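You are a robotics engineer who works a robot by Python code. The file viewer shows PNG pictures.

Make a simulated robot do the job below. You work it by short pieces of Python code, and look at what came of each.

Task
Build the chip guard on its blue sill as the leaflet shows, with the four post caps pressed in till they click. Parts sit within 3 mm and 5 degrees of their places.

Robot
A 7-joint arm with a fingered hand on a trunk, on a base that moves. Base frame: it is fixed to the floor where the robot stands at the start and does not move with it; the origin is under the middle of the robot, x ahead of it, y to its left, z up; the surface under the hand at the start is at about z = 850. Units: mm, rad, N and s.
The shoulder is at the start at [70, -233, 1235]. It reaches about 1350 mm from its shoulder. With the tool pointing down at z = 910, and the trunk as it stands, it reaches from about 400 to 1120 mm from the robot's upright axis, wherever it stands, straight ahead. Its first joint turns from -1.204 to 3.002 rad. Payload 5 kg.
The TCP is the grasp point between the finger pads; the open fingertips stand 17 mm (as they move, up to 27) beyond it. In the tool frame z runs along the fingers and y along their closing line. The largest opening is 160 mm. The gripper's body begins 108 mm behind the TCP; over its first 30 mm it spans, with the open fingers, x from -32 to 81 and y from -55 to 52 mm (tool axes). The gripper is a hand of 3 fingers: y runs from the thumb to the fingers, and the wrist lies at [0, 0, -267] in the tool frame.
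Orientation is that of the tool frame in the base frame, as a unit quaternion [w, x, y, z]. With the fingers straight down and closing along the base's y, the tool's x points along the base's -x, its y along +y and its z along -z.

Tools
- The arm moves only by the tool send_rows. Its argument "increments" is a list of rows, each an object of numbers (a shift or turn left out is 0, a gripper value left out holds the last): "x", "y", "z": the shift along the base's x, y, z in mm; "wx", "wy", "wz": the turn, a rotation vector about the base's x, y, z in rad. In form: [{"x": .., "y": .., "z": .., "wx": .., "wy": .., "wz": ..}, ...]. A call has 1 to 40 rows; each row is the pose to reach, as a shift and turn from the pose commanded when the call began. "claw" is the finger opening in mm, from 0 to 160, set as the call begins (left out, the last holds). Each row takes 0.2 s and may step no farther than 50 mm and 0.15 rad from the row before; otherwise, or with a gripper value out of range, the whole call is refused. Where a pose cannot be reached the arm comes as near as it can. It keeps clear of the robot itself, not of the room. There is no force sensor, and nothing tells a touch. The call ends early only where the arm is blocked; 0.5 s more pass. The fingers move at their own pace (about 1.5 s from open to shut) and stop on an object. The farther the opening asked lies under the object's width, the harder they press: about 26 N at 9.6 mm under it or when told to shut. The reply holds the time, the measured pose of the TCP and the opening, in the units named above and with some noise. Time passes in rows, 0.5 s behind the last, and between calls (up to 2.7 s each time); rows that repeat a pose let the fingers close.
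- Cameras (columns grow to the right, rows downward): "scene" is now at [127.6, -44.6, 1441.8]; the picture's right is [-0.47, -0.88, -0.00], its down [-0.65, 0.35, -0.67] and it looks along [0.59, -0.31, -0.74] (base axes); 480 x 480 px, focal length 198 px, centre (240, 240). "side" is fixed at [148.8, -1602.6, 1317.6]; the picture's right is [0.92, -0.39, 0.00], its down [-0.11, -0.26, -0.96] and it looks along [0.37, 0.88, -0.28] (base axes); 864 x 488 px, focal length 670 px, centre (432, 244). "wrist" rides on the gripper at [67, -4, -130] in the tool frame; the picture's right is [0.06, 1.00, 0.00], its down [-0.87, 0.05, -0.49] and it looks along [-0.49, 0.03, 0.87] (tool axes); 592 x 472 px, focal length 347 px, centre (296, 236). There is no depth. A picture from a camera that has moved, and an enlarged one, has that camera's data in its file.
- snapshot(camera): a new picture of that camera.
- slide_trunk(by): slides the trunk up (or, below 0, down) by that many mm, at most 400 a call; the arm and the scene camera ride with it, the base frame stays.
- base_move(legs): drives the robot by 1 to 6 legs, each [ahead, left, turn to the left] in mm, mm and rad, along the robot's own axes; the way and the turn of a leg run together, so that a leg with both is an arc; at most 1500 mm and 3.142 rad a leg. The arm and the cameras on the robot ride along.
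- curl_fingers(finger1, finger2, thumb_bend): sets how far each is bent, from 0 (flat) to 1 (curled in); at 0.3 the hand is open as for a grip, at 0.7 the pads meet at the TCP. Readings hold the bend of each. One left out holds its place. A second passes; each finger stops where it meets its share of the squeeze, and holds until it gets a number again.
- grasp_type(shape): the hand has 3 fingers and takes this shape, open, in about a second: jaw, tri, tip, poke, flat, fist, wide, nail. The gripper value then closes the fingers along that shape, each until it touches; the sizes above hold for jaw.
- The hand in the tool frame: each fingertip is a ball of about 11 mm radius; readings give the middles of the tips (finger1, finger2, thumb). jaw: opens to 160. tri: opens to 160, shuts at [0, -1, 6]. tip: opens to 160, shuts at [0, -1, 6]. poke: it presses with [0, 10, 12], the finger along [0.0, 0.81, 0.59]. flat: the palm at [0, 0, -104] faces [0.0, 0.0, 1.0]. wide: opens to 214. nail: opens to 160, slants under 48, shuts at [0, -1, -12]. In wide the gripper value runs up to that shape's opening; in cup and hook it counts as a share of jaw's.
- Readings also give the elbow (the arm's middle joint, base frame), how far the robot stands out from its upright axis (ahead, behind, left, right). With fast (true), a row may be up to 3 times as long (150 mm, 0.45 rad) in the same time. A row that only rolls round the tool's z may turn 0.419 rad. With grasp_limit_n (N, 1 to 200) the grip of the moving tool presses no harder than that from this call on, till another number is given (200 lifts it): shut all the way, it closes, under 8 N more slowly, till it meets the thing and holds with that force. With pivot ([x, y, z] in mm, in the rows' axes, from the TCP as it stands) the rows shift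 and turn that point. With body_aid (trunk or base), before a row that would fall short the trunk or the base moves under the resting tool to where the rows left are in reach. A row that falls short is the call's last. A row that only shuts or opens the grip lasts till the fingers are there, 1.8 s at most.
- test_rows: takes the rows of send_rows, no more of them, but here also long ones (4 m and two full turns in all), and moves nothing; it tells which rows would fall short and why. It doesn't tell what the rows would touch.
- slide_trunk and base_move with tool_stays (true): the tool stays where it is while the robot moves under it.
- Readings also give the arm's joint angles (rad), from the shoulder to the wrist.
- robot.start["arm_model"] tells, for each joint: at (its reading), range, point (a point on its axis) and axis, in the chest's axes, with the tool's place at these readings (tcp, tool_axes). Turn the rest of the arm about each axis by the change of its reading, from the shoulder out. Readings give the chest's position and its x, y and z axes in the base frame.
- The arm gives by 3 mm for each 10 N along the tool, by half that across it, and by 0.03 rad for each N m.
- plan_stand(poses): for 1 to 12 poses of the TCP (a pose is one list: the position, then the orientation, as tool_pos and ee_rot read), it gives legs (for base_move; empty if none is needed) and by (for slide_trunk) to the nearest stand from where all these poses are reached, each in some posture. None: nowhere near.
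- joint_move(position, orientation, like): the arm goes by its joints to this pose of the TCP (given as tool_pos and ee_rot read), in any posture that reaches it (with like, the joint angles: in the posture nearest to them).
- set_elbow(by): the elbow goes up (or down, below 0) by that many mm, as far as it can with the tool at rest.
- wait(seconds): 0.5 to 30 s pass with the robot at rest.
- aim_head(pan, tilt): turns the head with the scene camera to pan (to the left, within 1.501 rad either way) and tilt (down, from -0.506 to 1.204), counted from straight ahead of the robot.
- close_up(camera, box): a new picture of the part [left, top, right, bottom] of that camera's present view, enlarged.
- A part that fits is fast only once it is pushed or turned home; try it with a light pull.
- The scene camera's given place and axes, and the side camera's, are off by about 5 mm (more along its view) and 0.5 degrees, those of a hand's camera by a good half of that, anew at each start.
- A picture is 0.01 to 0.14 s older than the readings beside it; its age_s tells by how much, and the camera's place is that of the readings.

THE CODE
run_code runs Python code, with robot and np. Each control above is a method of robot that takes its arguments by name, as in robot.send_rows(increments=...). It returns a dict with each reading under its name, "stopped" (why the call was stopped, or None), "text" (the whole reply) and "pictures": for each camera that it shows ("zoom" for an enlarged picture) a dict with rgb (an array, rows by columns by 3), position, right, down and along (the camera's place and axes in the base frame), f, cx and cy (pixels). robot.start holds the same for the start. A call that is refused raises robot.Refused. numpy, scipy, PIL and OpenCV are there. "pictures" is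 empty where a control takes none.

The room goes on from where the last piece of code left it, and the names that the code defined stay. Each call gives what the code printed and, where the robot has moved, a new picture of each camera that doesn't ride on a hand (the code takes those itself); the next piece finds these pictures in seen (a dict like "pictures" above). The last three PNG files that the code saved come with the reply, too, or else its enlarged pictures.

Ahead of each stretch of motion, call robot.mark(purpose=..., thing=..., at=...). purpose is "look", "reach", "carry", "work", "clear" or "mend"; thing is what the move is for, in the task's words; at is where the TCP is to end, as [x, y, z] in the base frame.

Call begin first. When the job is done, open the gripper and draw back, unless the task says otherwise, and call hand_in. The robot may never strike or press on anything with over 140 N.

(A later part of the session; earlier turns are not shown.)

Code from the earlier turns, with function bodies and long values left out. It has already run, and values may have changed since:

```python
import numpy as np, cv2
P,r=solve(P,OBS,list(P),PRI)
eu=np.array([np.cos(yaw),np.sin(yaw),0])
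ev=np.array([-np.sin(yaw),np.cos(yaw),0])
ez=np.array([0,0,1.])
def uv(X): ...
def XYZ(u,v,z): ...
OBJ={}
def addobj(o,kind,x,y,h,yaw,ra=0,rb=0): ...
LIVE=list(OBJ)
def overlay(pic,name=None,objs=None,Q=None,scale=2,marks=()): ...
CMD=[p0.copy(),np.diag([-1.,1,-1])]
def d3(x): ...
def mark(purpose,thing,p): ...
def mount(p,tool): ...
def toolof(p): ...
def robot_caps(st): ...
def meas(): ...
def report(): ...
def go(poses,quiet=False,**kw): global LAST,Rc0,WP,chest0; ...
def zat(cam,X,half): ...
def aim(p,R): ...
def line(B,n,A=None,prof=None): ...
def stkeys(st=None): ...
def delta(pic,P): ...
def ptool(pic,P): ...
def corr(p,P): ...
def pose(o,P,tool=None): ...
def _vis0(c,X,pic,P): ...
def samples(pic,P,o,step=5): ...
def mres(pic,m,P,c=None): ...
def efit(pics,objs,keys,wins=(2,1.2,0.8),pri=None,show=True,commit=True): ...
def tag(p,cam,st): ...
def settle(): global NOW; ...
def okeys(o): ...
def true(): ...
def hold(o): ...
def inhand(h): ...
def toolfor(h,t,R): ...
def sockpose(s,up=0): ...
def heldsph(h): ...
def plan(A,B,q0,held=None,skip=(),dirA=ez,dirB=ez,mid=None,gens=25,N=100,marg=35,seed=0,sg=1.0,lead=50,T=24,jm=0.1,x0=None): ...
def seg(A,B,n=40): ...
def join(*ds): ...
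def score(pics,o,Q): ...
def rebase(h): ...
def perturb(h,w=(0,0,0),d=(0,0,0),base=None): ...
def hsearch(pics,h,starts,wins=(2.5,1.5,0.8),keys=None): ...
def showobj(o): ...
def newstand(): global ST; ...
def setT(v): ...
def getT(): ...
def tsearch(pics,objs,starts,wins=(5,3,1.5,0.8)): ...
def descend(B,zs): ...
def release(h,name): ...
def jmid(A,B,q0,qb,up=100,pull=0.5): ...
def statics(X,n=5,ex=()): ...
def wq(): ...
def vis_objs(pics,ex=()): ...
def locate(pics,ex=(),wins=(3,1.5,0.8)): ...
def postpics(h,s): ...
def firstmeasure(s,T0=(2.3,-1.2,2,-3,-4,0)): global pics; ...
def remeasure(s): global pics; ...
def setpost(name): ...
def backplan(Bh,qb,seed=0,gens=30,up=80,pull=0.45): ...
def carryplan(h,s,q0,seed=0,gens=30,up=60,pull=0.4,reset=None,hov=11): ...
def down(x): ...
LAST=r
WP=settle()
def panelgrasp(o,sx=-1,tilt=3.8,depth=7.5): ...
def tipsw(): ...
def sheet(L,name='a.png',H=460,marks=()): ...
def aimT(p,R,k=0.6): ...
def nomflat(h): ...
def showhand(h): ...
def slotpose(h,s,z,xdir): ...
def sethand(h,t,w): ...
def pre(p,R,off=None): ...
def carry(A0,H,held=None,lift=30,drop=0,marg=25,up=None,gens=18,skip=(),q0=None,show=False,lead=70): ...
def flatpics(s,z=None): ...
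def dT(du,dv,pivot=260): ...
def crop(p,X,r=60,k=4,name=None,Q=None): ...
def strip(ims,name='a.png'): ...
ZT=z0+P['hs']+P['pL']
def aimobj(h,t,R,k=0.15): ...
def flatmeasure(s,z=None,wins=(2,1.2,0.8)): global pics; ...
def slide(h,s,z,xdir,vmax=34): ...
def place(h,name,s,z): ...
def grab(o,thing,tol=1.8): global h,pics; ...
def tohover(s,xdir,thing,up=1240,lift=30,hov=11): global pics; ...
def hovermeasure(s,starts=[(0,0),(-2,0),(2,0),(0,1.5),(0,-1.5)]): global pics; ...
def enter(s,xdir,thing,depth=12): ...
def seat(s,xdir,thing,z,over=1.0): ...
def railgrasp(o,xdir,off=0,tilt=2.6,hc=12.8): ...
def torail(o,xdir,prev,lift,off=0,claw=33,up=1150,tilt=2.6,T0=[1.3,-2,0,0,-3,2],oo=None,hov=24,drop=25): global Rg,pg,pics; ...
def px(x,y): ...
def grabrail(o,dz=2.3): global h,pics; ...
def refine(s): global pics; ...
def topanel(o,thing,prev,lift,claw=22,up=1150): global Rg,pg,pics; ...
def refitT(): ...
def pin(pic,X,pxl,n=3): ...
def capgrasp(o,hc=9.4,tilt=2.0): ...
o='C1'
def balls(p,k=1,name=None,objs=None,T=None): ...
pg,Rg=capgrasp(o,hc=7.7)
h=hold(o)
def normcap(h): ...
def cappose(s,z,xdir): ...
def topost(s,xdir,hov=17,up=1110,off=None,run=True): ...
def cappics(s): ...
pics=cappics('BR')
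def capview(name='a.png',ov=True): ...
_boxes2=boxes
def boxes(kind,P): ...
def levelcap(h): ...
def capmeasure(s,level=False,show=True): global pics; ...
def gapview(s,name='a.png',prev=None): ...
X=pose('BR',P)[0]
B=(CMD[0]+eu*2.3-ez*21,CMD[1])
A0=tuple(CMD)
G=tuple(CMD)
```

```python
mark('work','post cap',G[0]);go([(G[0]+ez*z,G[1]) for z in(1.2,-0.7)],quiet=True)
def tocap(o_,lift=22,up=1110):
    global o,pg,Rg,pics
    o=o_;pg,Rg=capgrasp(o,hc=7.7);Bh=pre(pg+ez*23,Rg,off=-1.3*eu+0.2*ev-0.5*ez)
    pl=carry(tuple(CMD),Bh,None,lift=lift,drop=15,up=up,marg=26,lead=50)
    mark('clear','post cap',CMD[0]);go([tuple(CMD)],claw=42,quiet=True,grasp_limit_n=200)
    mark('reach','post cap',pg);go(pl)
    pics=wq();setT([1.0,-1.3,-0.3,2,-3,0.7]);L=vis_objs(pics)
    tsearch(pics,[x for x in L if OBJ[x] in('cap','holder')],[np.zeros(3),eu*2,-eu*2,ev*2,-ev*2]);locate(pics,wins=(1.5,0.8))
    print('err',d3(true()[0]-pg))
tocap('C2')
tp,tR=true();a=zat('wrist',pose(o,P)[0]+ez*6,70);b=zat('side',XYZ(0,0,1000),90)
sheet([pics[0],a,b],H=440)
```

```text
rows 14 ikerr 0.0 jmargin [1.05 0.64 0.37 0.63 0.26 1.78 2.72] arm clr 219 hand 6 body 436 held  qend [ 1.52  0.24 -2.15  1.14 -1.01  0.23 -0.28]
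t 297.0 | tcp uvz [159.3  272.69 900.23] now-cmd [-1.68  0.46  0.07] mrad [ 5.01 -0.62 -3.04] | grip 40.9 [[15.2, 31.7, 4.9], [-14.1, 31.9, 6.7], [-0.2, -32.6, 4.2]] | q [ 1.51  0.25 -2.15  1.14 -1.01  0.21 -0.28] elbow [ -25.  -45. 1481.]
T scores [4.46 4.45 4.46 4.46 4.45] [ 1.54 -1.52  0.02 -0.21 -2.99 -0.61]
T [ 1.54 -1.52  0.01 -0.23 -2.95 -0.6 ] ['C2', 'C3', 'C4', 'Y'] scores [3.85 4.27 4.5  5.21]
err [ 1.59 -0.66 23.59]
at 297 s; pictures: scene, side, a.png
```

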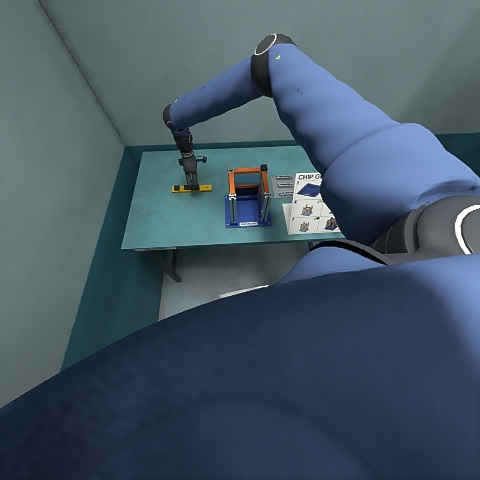

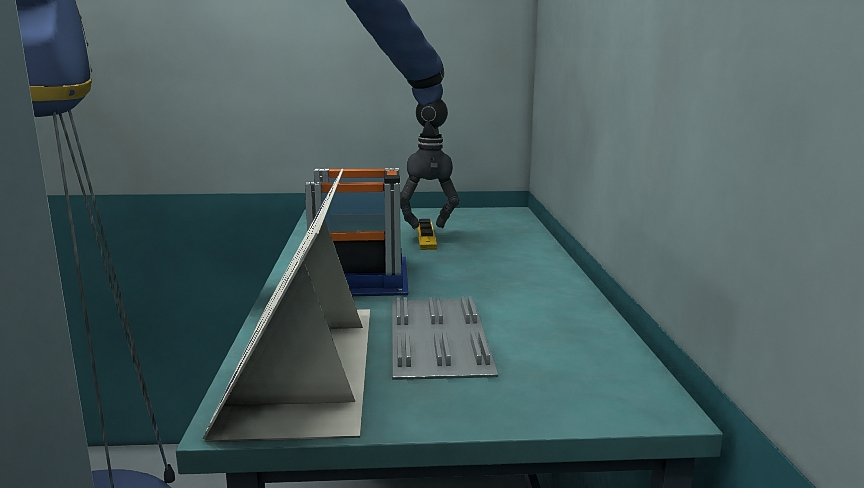

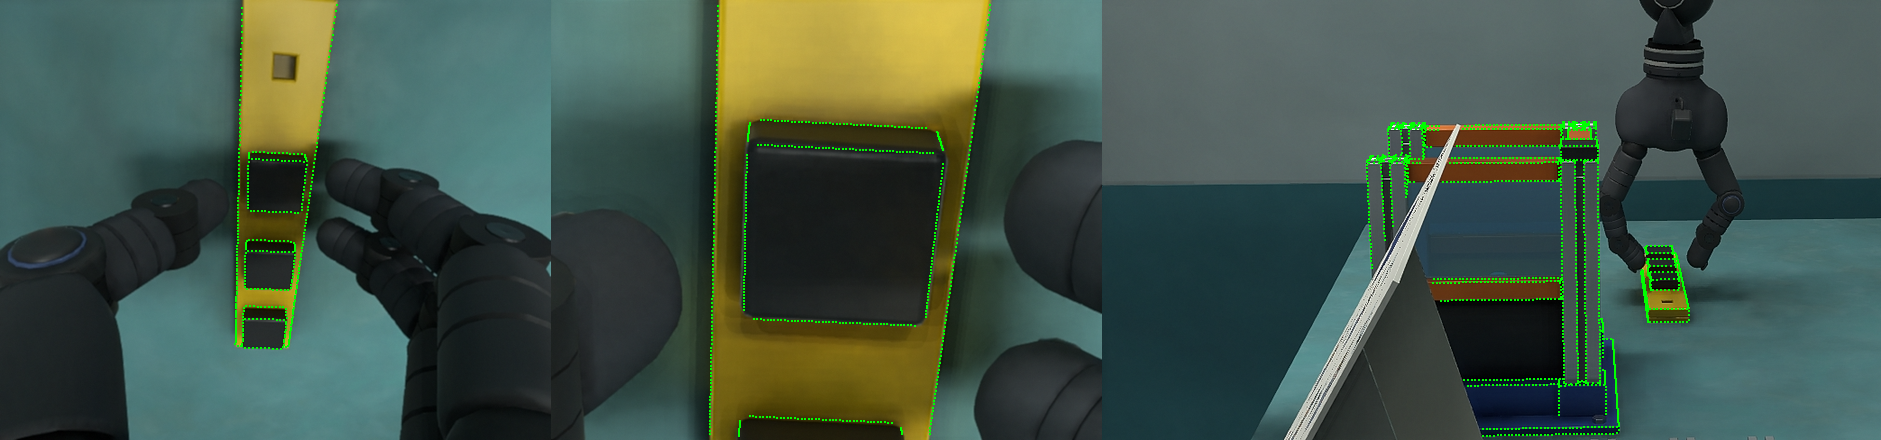

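```python
def grabcap():
    global h,pics
    B=aimT(pg+ev*0.3,Rg,k=0.3);mark('reach','post cap',pg);go(line(B,4))
    pics=wq();locate(pics,wins=(2,1.2,0.8));e=d3(true()[0]-pg);print('err',e)
    assert abs(e[0])<2.5 and abs(e[1])<1.8 and abs(e[2])<1.6
    go([tuple(CMD)],claw=0);h=hold(o);WP['objs']=list(LIVE)
    pics=wq();tp,tR=true();z=zat('wrist',tp+tR@[0,0,6],70);b=zat('side',tp-ez*10,41)
    L=locate(pics,wins=(1.5,0.8));normcap(h);sethand(h,[-0.5,-1.0,13.3],[1.5,-0.3,-1.2]);levelcap(h);res=[]
    base=inhand(h);K=[h+'_'+k for k in('x','y','h','yaw')]
    for x in(0,-1.2,1.2):
        for y in(0,-1,1):
            for r in(0,2.5,-2.5):
                perturb(h,(0,0,r),(x,y,0),base);efit([z,pics[3],b],[h],K,wins=(1.5,0.8),show=False);res.append((score([z,pics[3],b],h,P),inhand(h)))
    s_,bs=max(res,key=lambda r:r[0]);perturb(h,base=bs);print('score',s_);showhand(h);showobj(h)
    strip([overlay(z,scale=1.4),overlay(b,scale=2).crop((500,200,1300,700))],'c.png')
    assert 23<LAST['claw']<31 if 'claw' in LAST else True
    return s_
s_=grabcap()
pl=topost('FR',-eu,up=1125,off=-1.0*eu+1.0*ev,run=False)
for p,R in pl: print(uv(p).round(),d3(R[:,0]).round(2),d3(R[:,2]).round(2))
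```

```text
t 298.2 | tcp uvz [156.31 273.27 876.89] now-cmd [-3.18  0.21  0.26] mrad [-0.44 -3.24  2.26] | grip 40.9 [[15.2, 31.7, 4.9], [-14.1, 31.9, 6.7], [-0.2, -32.6, 4.2]] | q [ 1.49  0.23 -2.16  1.1  -1.    0.21 -0.29] elbow [ -28.  -38. 1467.]
T [ 1.68 -1.58 -0.23  2.91 -3.46  0.33] ['C2', 'C3', 'C4', 'Y'] scores [3.96 4.26 4.5  5.26]
err [-1.26 -0.09  0.  ]
t 299.3 | tcp uvz [157.41 273.62 878.58] now-cmd [-2.08  0.56  1.95] mrad [ 0.9  -3.04  1.88] | grip 27.8 [[14.8, 23.1, 5.7], [-15.3, 23.2, 5.1], [0.0, -27.0, 5.3]] | q [ 1.49  0.23 -2.16  1.1  -1.    0.21 -0.29] elbow [ -28.  -38. 1467.]
T [ 0.73 -0.94 -0.89 -4.29 -1.33  0.54] ['C3', 'C4', 'Y'] scores [4.27 4.67 5.26]
score 3.854578601581449
C2h in tool [-0.38 -2.42 12.77] rot deg [ 1.87 -0.4  -0.38]
C2h uvz [160.41 273.31 864.84] up-axis mrad [0. 0.] yaw 1.52
rows 18 ikerr 0.0 jmargin [1.17 0.64 0.42 0.27 0.16 1.79 1.54] arm clr 212 hand 8 body 366 held [  0.  30.  68. 105. 104.  80.  54.  40.  37.  42.  46.  54.  66.  54.  32.  22.  10.   2.] qend [ 1.76  1.1  -1.99  2.24 -1.28 -0.08  1.46]
[159. 273. 892.] [ 0.02 -1.    0.  ] [-0.04 -0.   -1.  ]
[153. 268. 922.] [ 0. -1.  0.] [-0.04 -0.   -1.  ]
[137. 252. 960.] [-0.04 -1.    0.  ] [-0.04 -0.   -1.  ]
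[118. 233. 995.] [-0.09 -1.    0.  ] [-0.04 -0.   -1.  ]
[  99.  211. 1029.] [-0.17 -0.99  0.  ] [-0.04  0.   -1.  ]
[  79.  188. 1061.] [-0.25 -0.97  0.01] [-0.04  0.   -1.  ]
[  59.  160. 1089.] [-0.36 -0.93  0.01] [-0.04  0.01 -1.  ]
[  40.  132. 1112.] [-0.48 -0.88  0.01] [-0.04  0.01 -1.  ]
[  25.  105. 1127.] [-0.6  -0.8   0.01] [-0.03  0.02 -1.  ]
[  12.   80. 1135.] [-0.7  -0.71  0.01] [-0.03  0.02 -1.  ]
[   0.   56. 1138.] [-0.79 -0.61  0.01] [-0.03  0.02 -1.  ]
[ -11.   32. 1138.] [-0.86 -0.5   0.01] [-0.02  0.03 -1.  ]
[ -22.    8. 1135.] [-0.92 -0.38  0.01] [-0.02  0.03 -1.  ]
[ -35.  -17. 1130.] [-0.97 -0.25  0.01] [-0.02  0.03 -1.  ]
[ -51.  -44. 1123.] [-0.99 -0.12  0.01] [-0.01  0.03 -1.  ]
[ -67.  -65. 1116.] [-1.   -0.03  0.01] [-0.01  0.03 -1.  ]
[ -74.  -74. 1105.] [-1.    0.01  0.01] [-0.01  0.03 -1.  ]
[ -74.  -74. 1097.] [-1.    0.01  0.01] [-0.01  0.03 -1.  ]
at 299 s; pictures: scene, side, c.png
```

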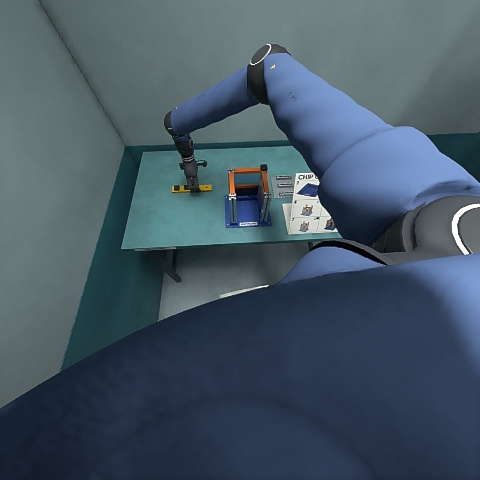

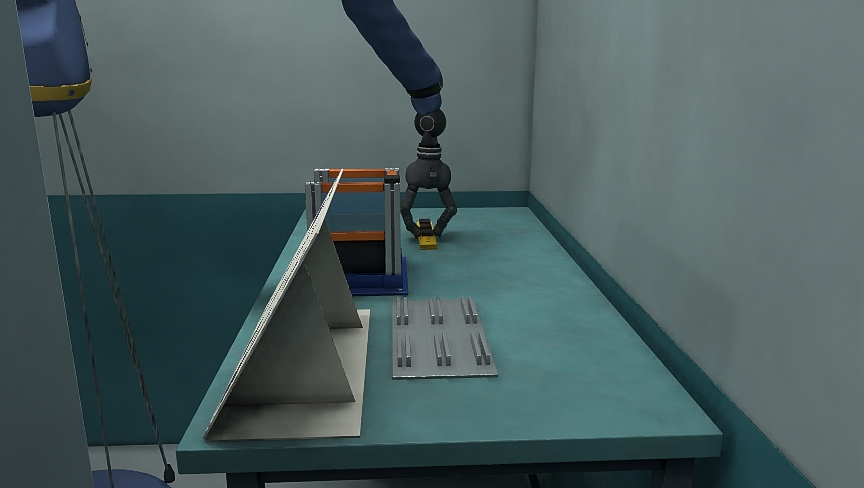

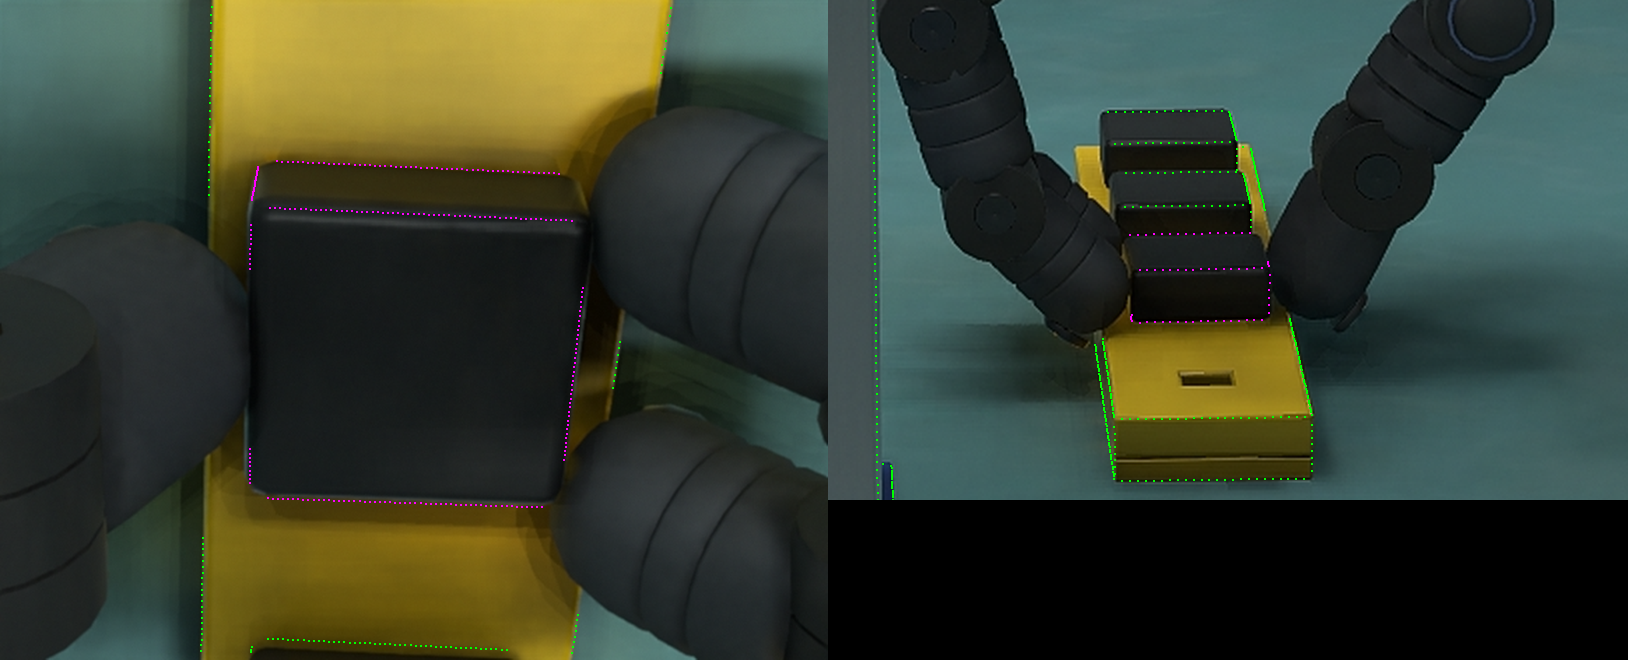

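```python
mark('carry','post cap',pl[-1][0]);go(pl)
def caphover(s,T0):
    global pics
    pics=cappics(s);setT(T0);wp_=pics[:6];L=vis_objs(wp_)
    tsearch(wp_,L,[np.zeros(3),eu*2.5,-eu*2.5,ev*2.5,-ev*2.5]);L=locate(pics,wins=(1.5,0.8))
    base=inhand(h);K=[h+'_'+k for k in('x','y','h','yaw')];res=[]
    for x in(0,-1,1):
        for y in(0,-1.2,1.2):
            for r in(0,2,-2):
                perturb(h,(0,0,r),(x,y,0),base);efit(pics[5:],[h],K,wins=(1.5,0.8),show=False);res.append((score(pics[5:],h,P),inhand(h)))
    s_,bs=max(res,key=lambda r:r[0]);perturb(h,base=bs);print('score',s_);showhand(h);showobj(h)
    Q,M=efit([pics[5],pics[6],pics[3],pics[7]],[s],[s+'_x',s+'_y',s+'_h'],wins=(1,0.6),commit=False,show=False);print('post',uv(pose(s,Q)[0]))
    capview();capview('b.png',False)
caphover('FR',[1.4,0.3,-0.6,-2,2,2])
```

```text
t 303.9 | tcp uvz [ -76.74  -73.11 1097.95] now-cmd [-2.52  0.88  1.23] mrad [-4.91  2.02  3.89] | grip 25.0 [[14.6, 21.4, 5.9], [-14.5, 20.9, 5.4], [-0.4, -24.3, 4.5]] | q [ 1.82  1.06 -2.07  2.24 -1.25 -0.07  1.48] elbow [-139. -479. 1589.]
T scores [2.84 2.83 2.79 2.85 2.8 ] [ 0.95  0.03 -0.3   0.08  1.59  1.31]
T [ 0.96  0.04 -0.32 -0.02  1.55  1.44] ['S', 'tB', 'tR', 'BR', 'FR', 'FL', 'cBR'] scores [2.99 4.14 1.61 2.97 1.39 2.7  4.28]
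score 2.9267581530618796
C2h in tool [-1.16 -2.61 13.99] rot deg [ 1.87 -0.4  -0.4 ]
C2h uvz [ -74.84  -74.98 1083.57] up-axis mrad [3.46 5.46] yaw 0.32
post [-75.1  -75.16 883.97]
at 304 s; pictures: scene, side, a.png, b.png
```

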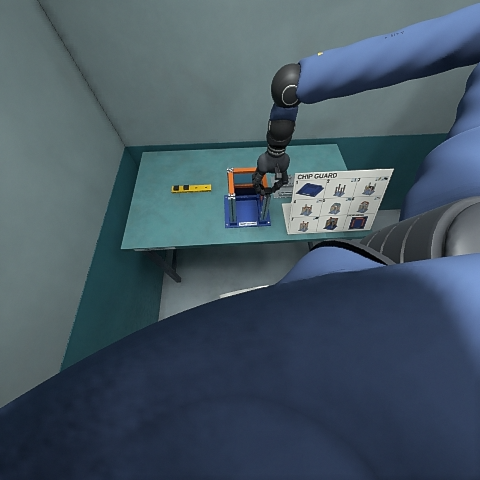

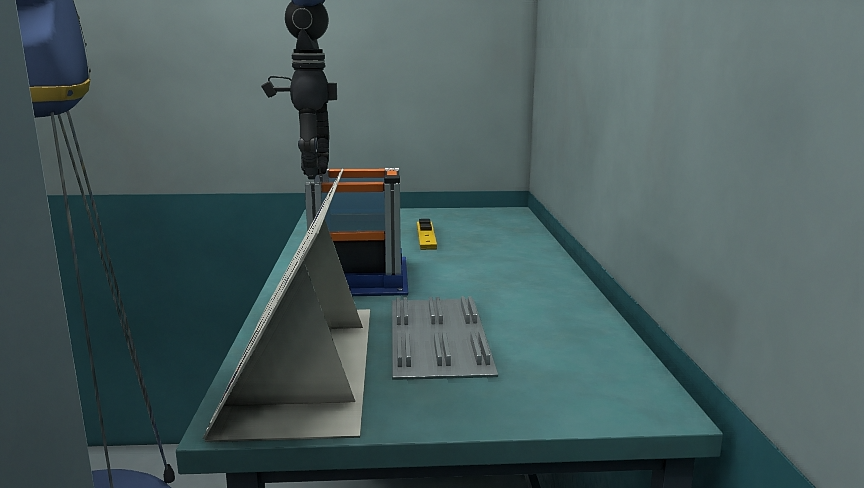

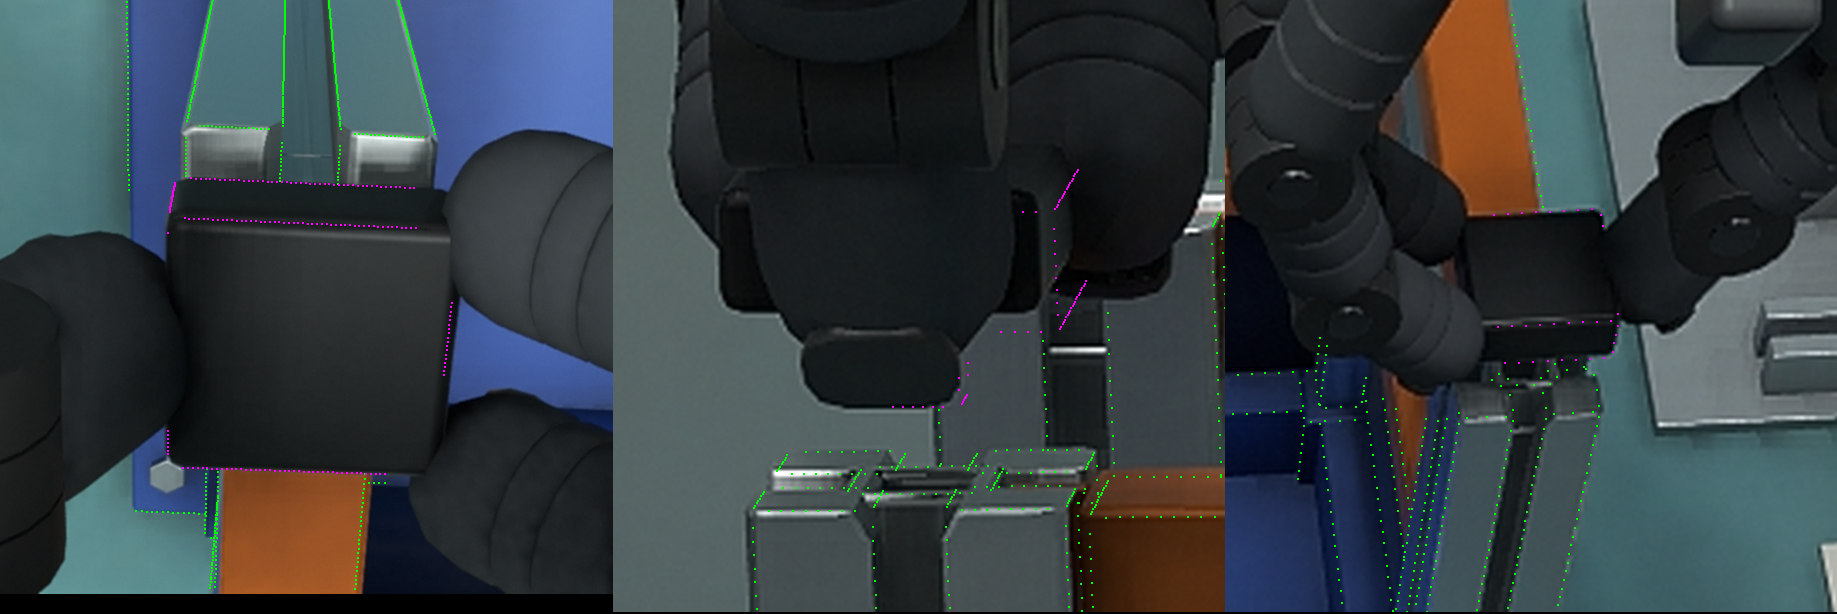

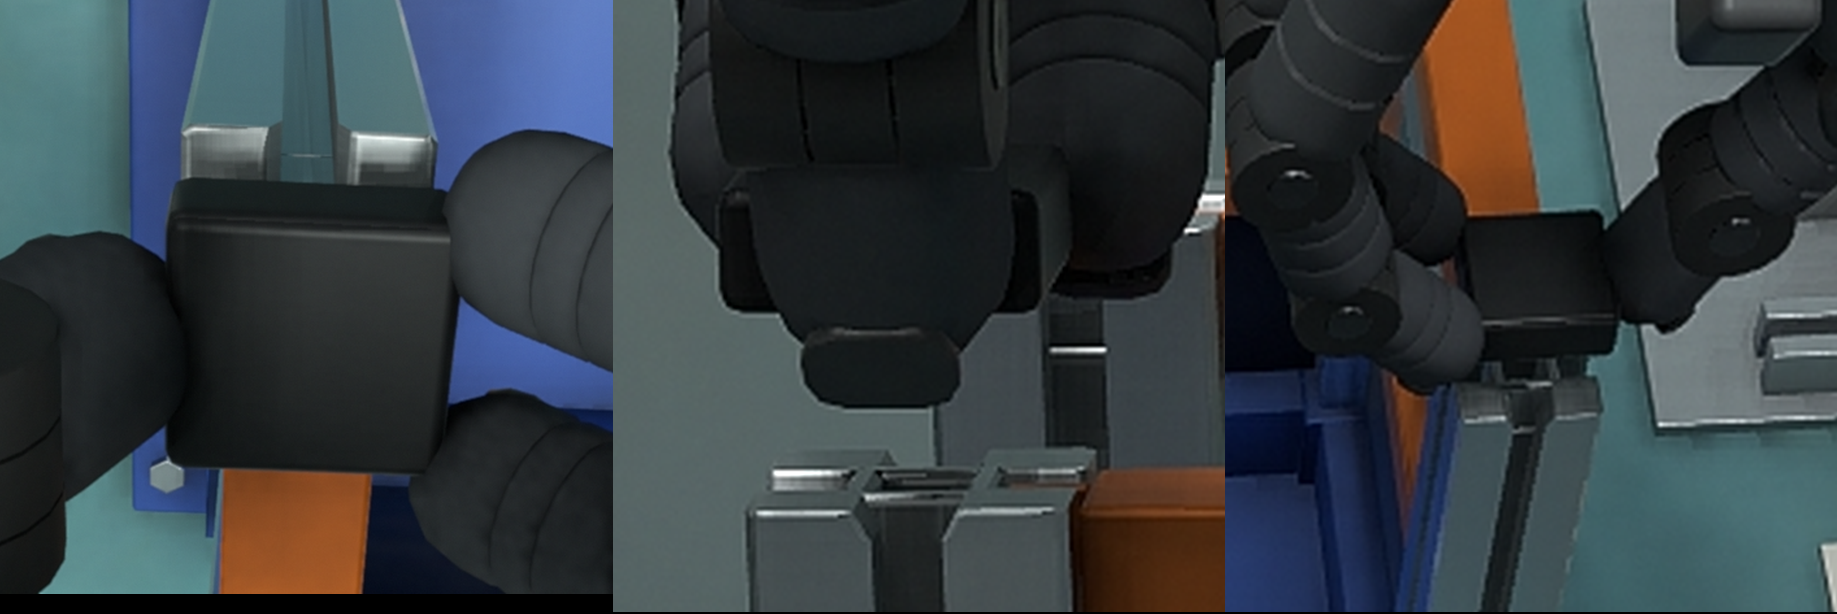

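```python
PEG=False
def boxes(kind,P):
    B=_boxes2(kind,P)
    if kind=='cap' and PEG: B=B+[((0,0,-P['pegL']/2),(P['pegw'],P['pegw'],P['pegL']/2),1)]
    return B
sethand(h,[0.0,-2.5,12.2],[1.87,-0.4,-0.4])
efit(pics[5:],[h],[h+'_'+k for k in('x','y','h','yaw')],wins=(1.0,0.7));showhand(h);showobj(h);print(score(pics[5:],h,P))
capview()
```

```text
n 192 med 0.15 mm | C2h_x=-0.11(0.12), C2h_y=0.14(0.13), C2h_h=0.12(0.18), C2h_yaw=-0.54(0.44)
C2h in tool [ 0.11 -2.36 12.09] rot deg [ 1.87 -0.41  0.14]
C2h uvz [ -76.09  -74.78 1085.49] up-axis mrad [3.39 5.48] yaw -0.22
2.8752475163750657
at 304 s; pictures: a.png
```

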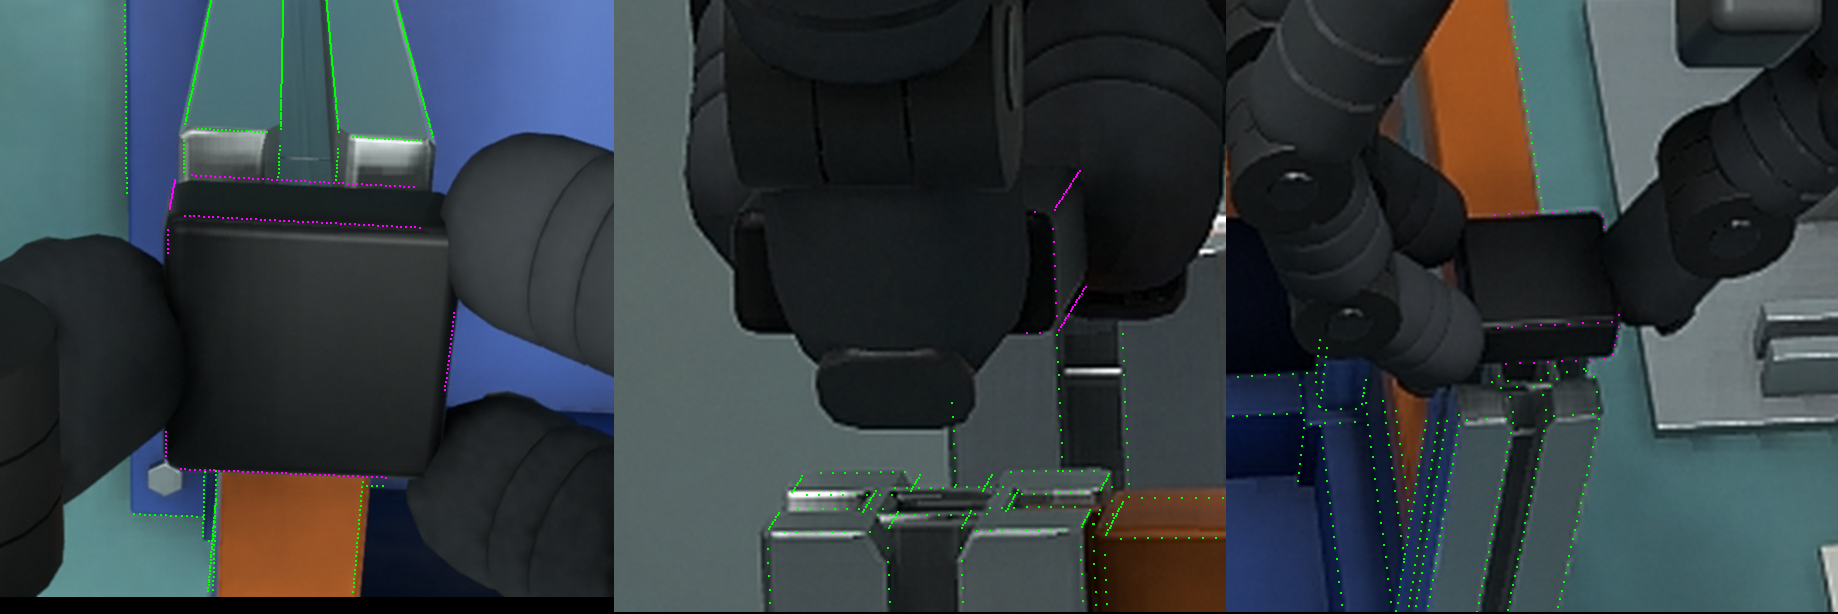

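```python
t,R=cappose('FR',ZT+4,-eu);B=aimobj(h,t-0.1*eu-0.1*ev,R,k=0.3);mark('carry','post cap',B[0]);go(descend(B,[0.1,0.3,0.52,0.72,0.9,1.0]))
capmeasure('FR')
```

```text
t 305.7 | tcp uvz [ -76.15  -72.6  1083.73] now-cmd [-2.78  1.79  1.39] mrad [-0.11 -2.97 -1.96] | grip 25.0 [[14.6, 21.4, 5.9], [-14.5, 20.9, 5.4], [-0.4, -24.3, 4.5]] | q [ 1.79  1.06 -2.07  2.23 -1.23 -0.11  1.46] elbow [-136. -480. 1584.]
T [ 1.19 -0.55 -1.78  2.58  0.22  5.76] ['S', 'tB', 'tR', 'BR', 'FR', 'FL', 'cBR'] scores [2.81 4.38 3.28 3.23 1.82 2.79 3.09]
C2h in tool [-0.4  -2.27 12.8 ] rot deg [ 1.87 -0.41  0.51]
C2h uvz [ -74.47  -74.49 1069.07] up-axis mrad [-4.7  -6.27] yaw -0.39
score 3.54
at 306 s; pictures: scene, side, a.png, b.png
```

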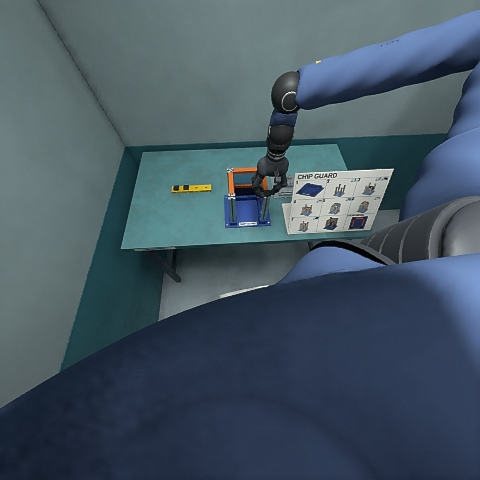

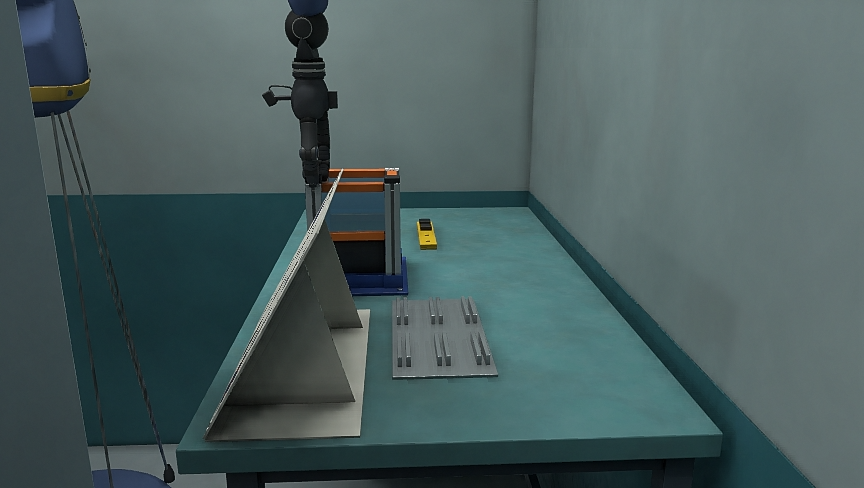

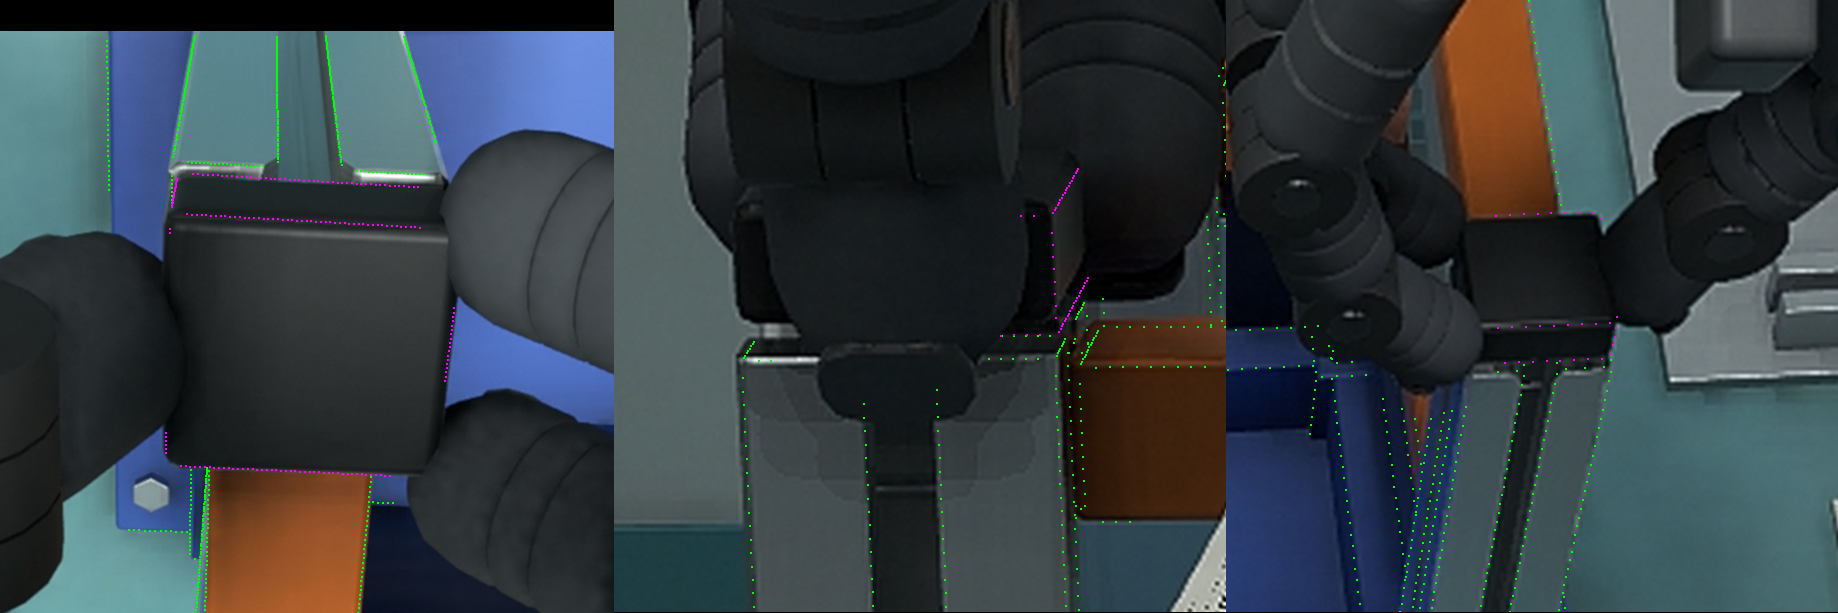

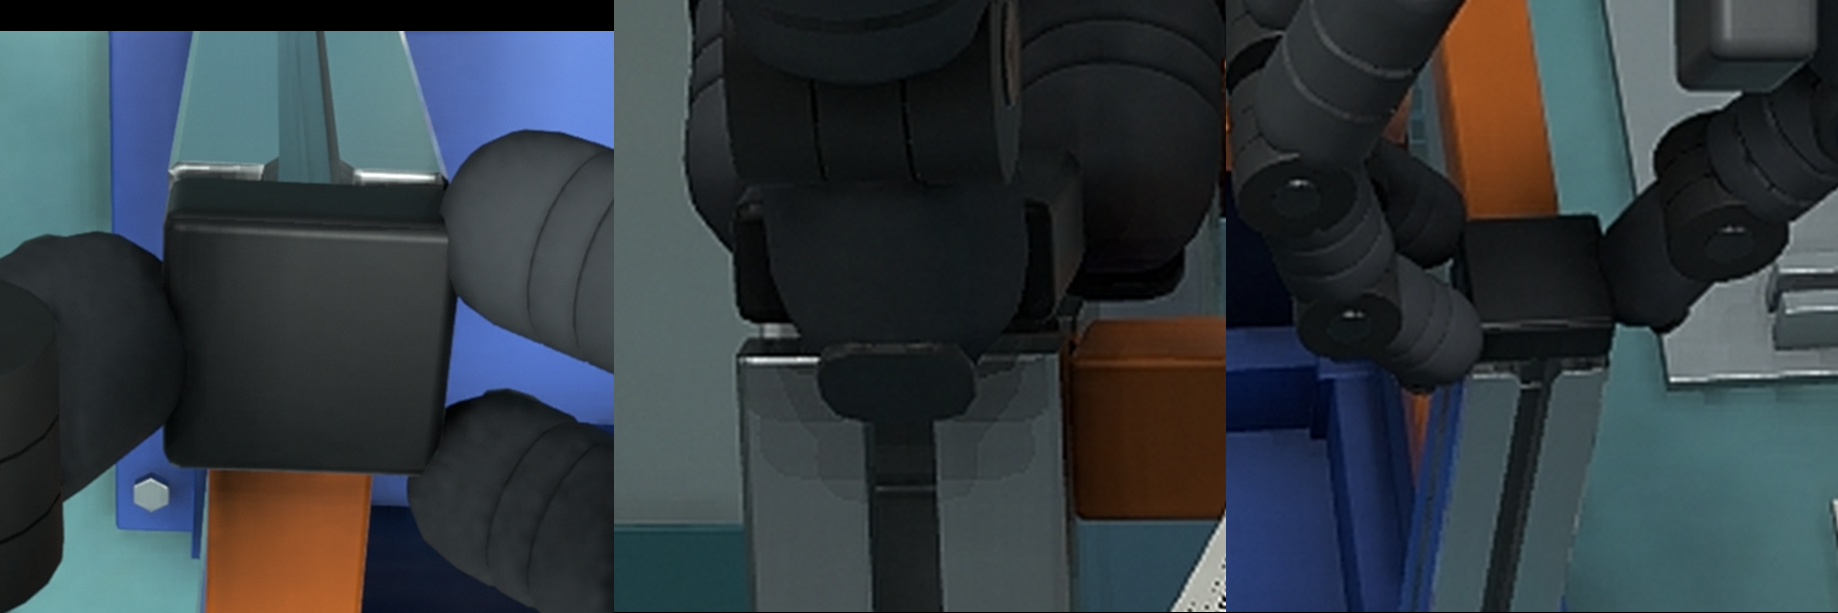

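```python
S0=(CMD[0]-ez*3.2,CMD[1])
B=(CMD[0]-ez*14,CMD[1]);mark('work','post cap',S0[0]);go(descend(B,[0.18,0.42,0.68,0.88,1.0]))
gapview('FR')
```

```text
t 306.9 | tcp uvz [ -75.23  -71.28 1077.93] now-cmd [-1.86  3.1   9.59] mrad [-1.25 -7.64 -2.37] | grip 27.0 [[15.1, 20.0, 5.2], [-14.5, 20.0, 6.4], [-0.3, -25.1, 3.4]] | q [ 1.79  1.06 -2.09  2.22 -1.21 -0.11  1.46] elbow [-139. -477. 1583.]
at 307 s; pictures: scene, side, a.png
```

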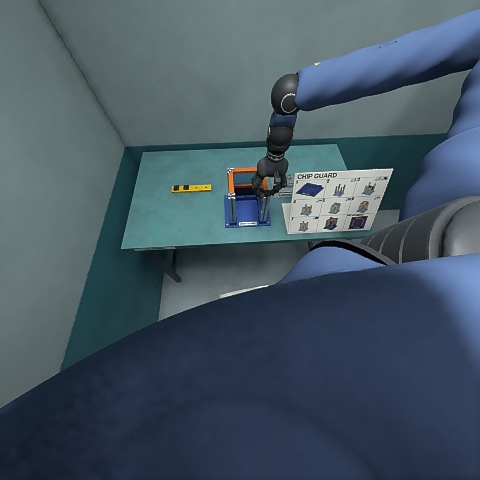

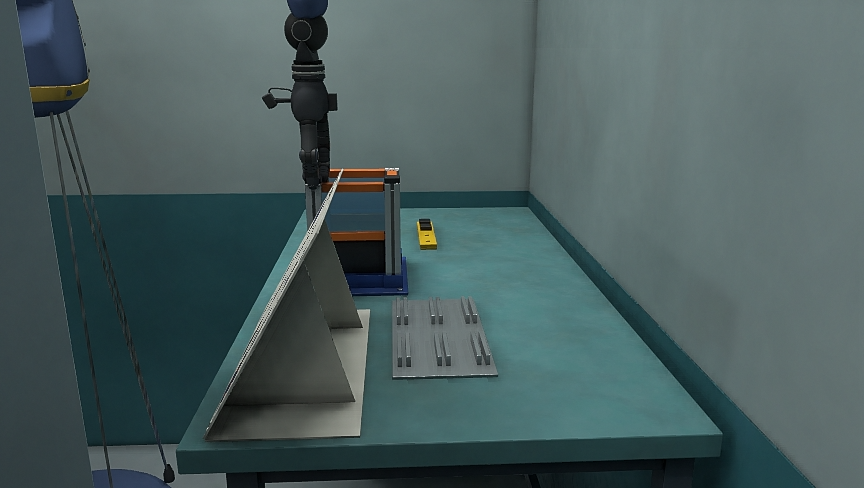

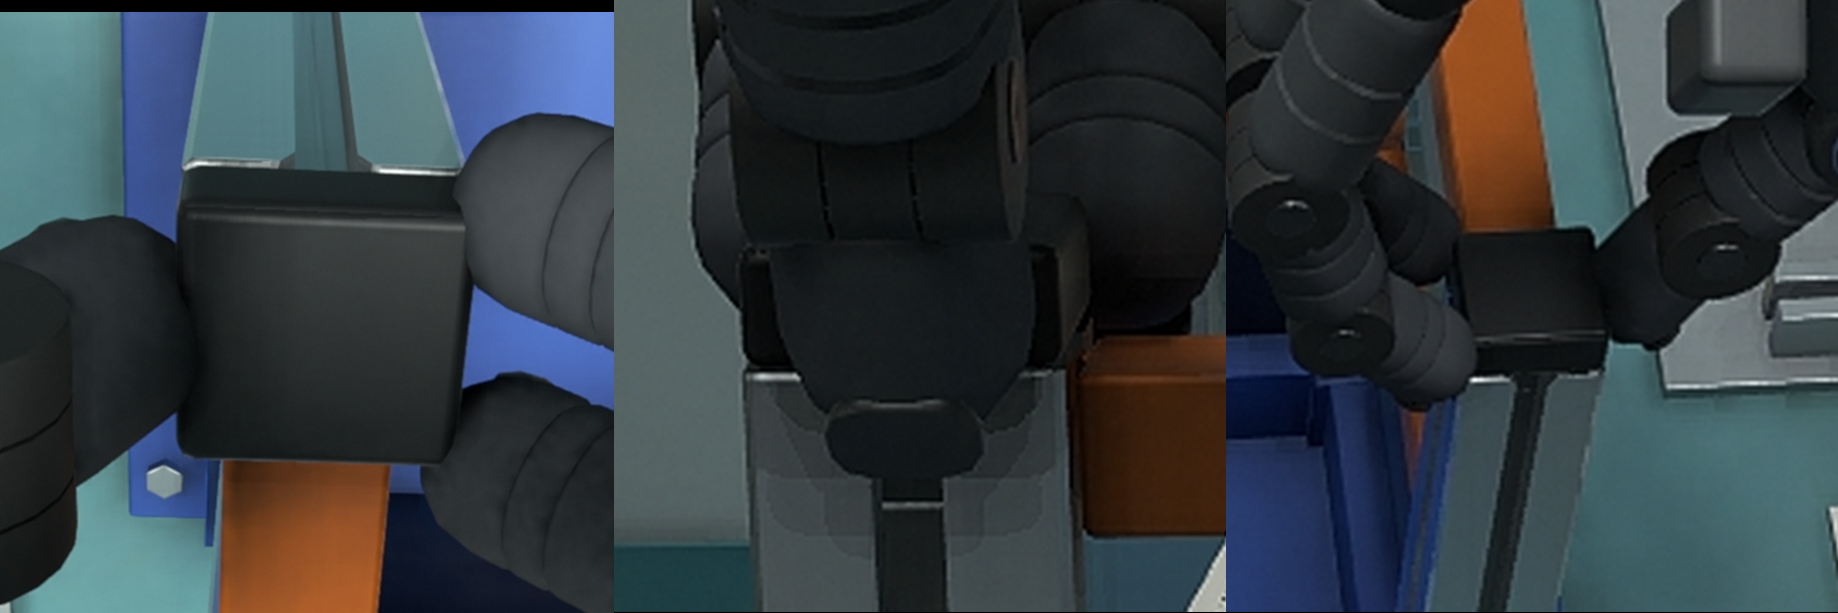

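```python
A0=tuple(CMD);mark('work','post cap',A0[0]+ez*12.5)
go([(A0[0]+ez*z,A0[1]) for z in(4.5,8.6)],quiet=True);G=tuple(CMD)
go([(G[0]+ez*z,G[1]) for z in(0.8,2.4,4.0)],grasp_limit_n=8)
gapview('FR')
```

```text
t 308.6 | tcp uvz [ -77.27  -73.83 1080.56] now-cmd [-3.9   0.56 -0.38] mrad [-0.12 -3.43 -2.9 ] | grip 25.1 [[15.0, 21.8, 6.0], [-15.8, 21.4, 6.1], [-0.1, -25.7, 4.8]] | q [ 1.79  1.07 -2.09  2.23 -1.22 -0.11  1.46] elbow [-142. -480. 1581.]
at 309 s; pictures: scene, side, a.png
```

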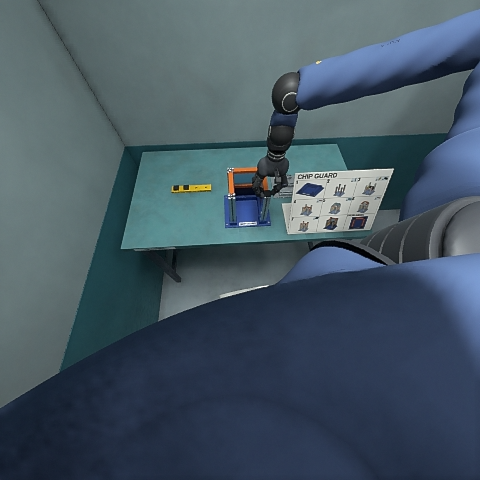

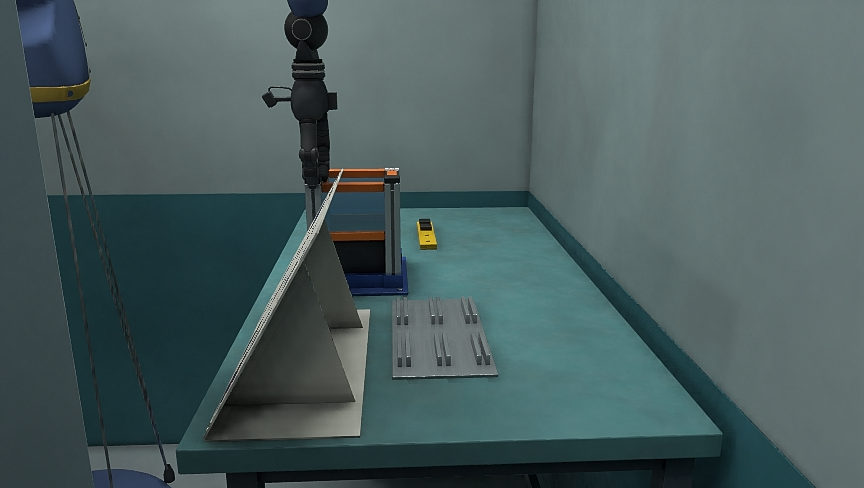

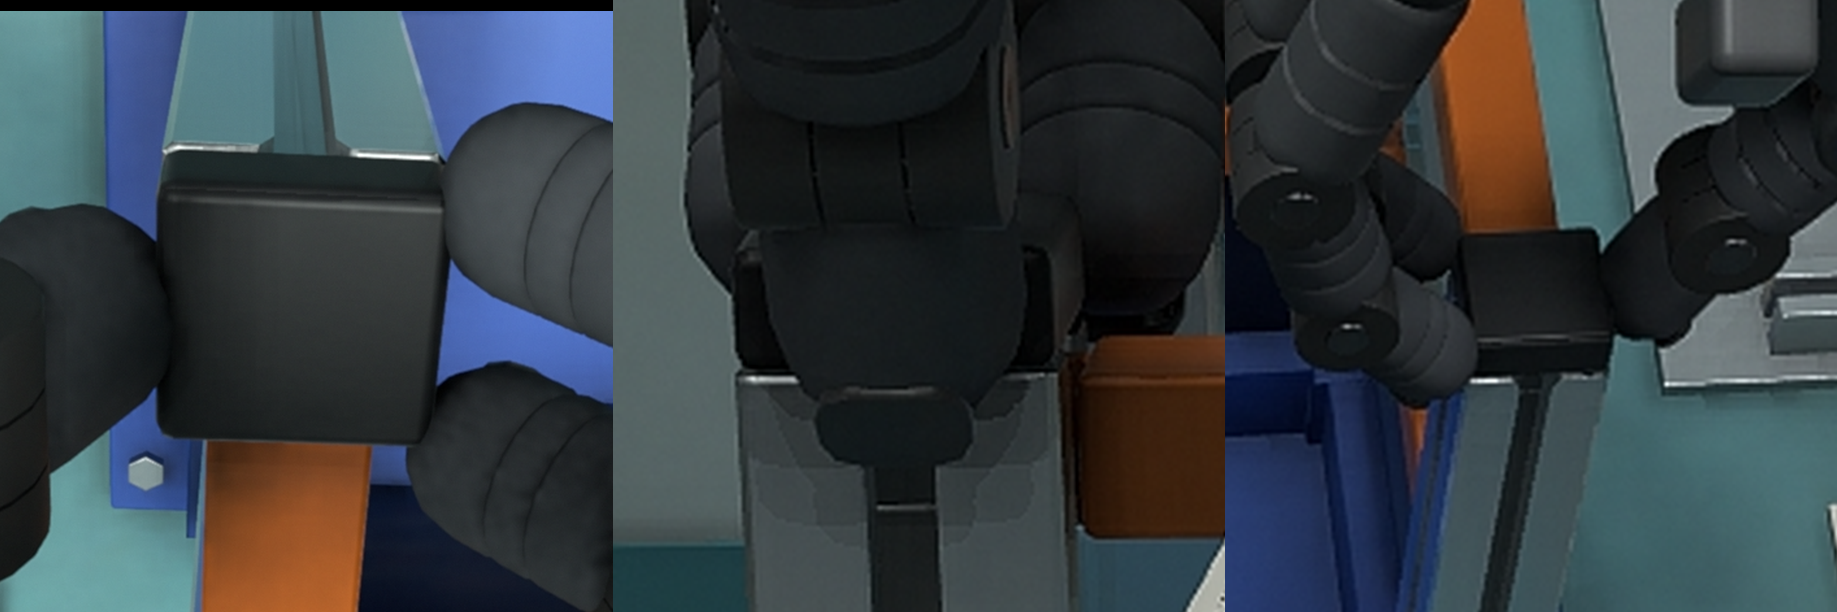

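```python
go([(G[0]+ez*z,G[1]) for z in(5.7,7.0)])
gapview('FR')
```

```text
t 309.5 | tcp uvz [ -75.56  -72.64 1082.9 ] now-cmd [-2.19  1.75 -1.04] mrad [-0.   -2.44 -1.55] | grip 25.1 [[15.0, 21.8, 6.0], [-15.8, 21.4, 6.1], [-0.1, -25.7, 4.8]] | q [ 1.8   1.07 -2.08  2.23 -1.22 -0.1   1.46] elbow [-139. -480. 1583.]
at 310 s; pictures: scene, side, a.png
```

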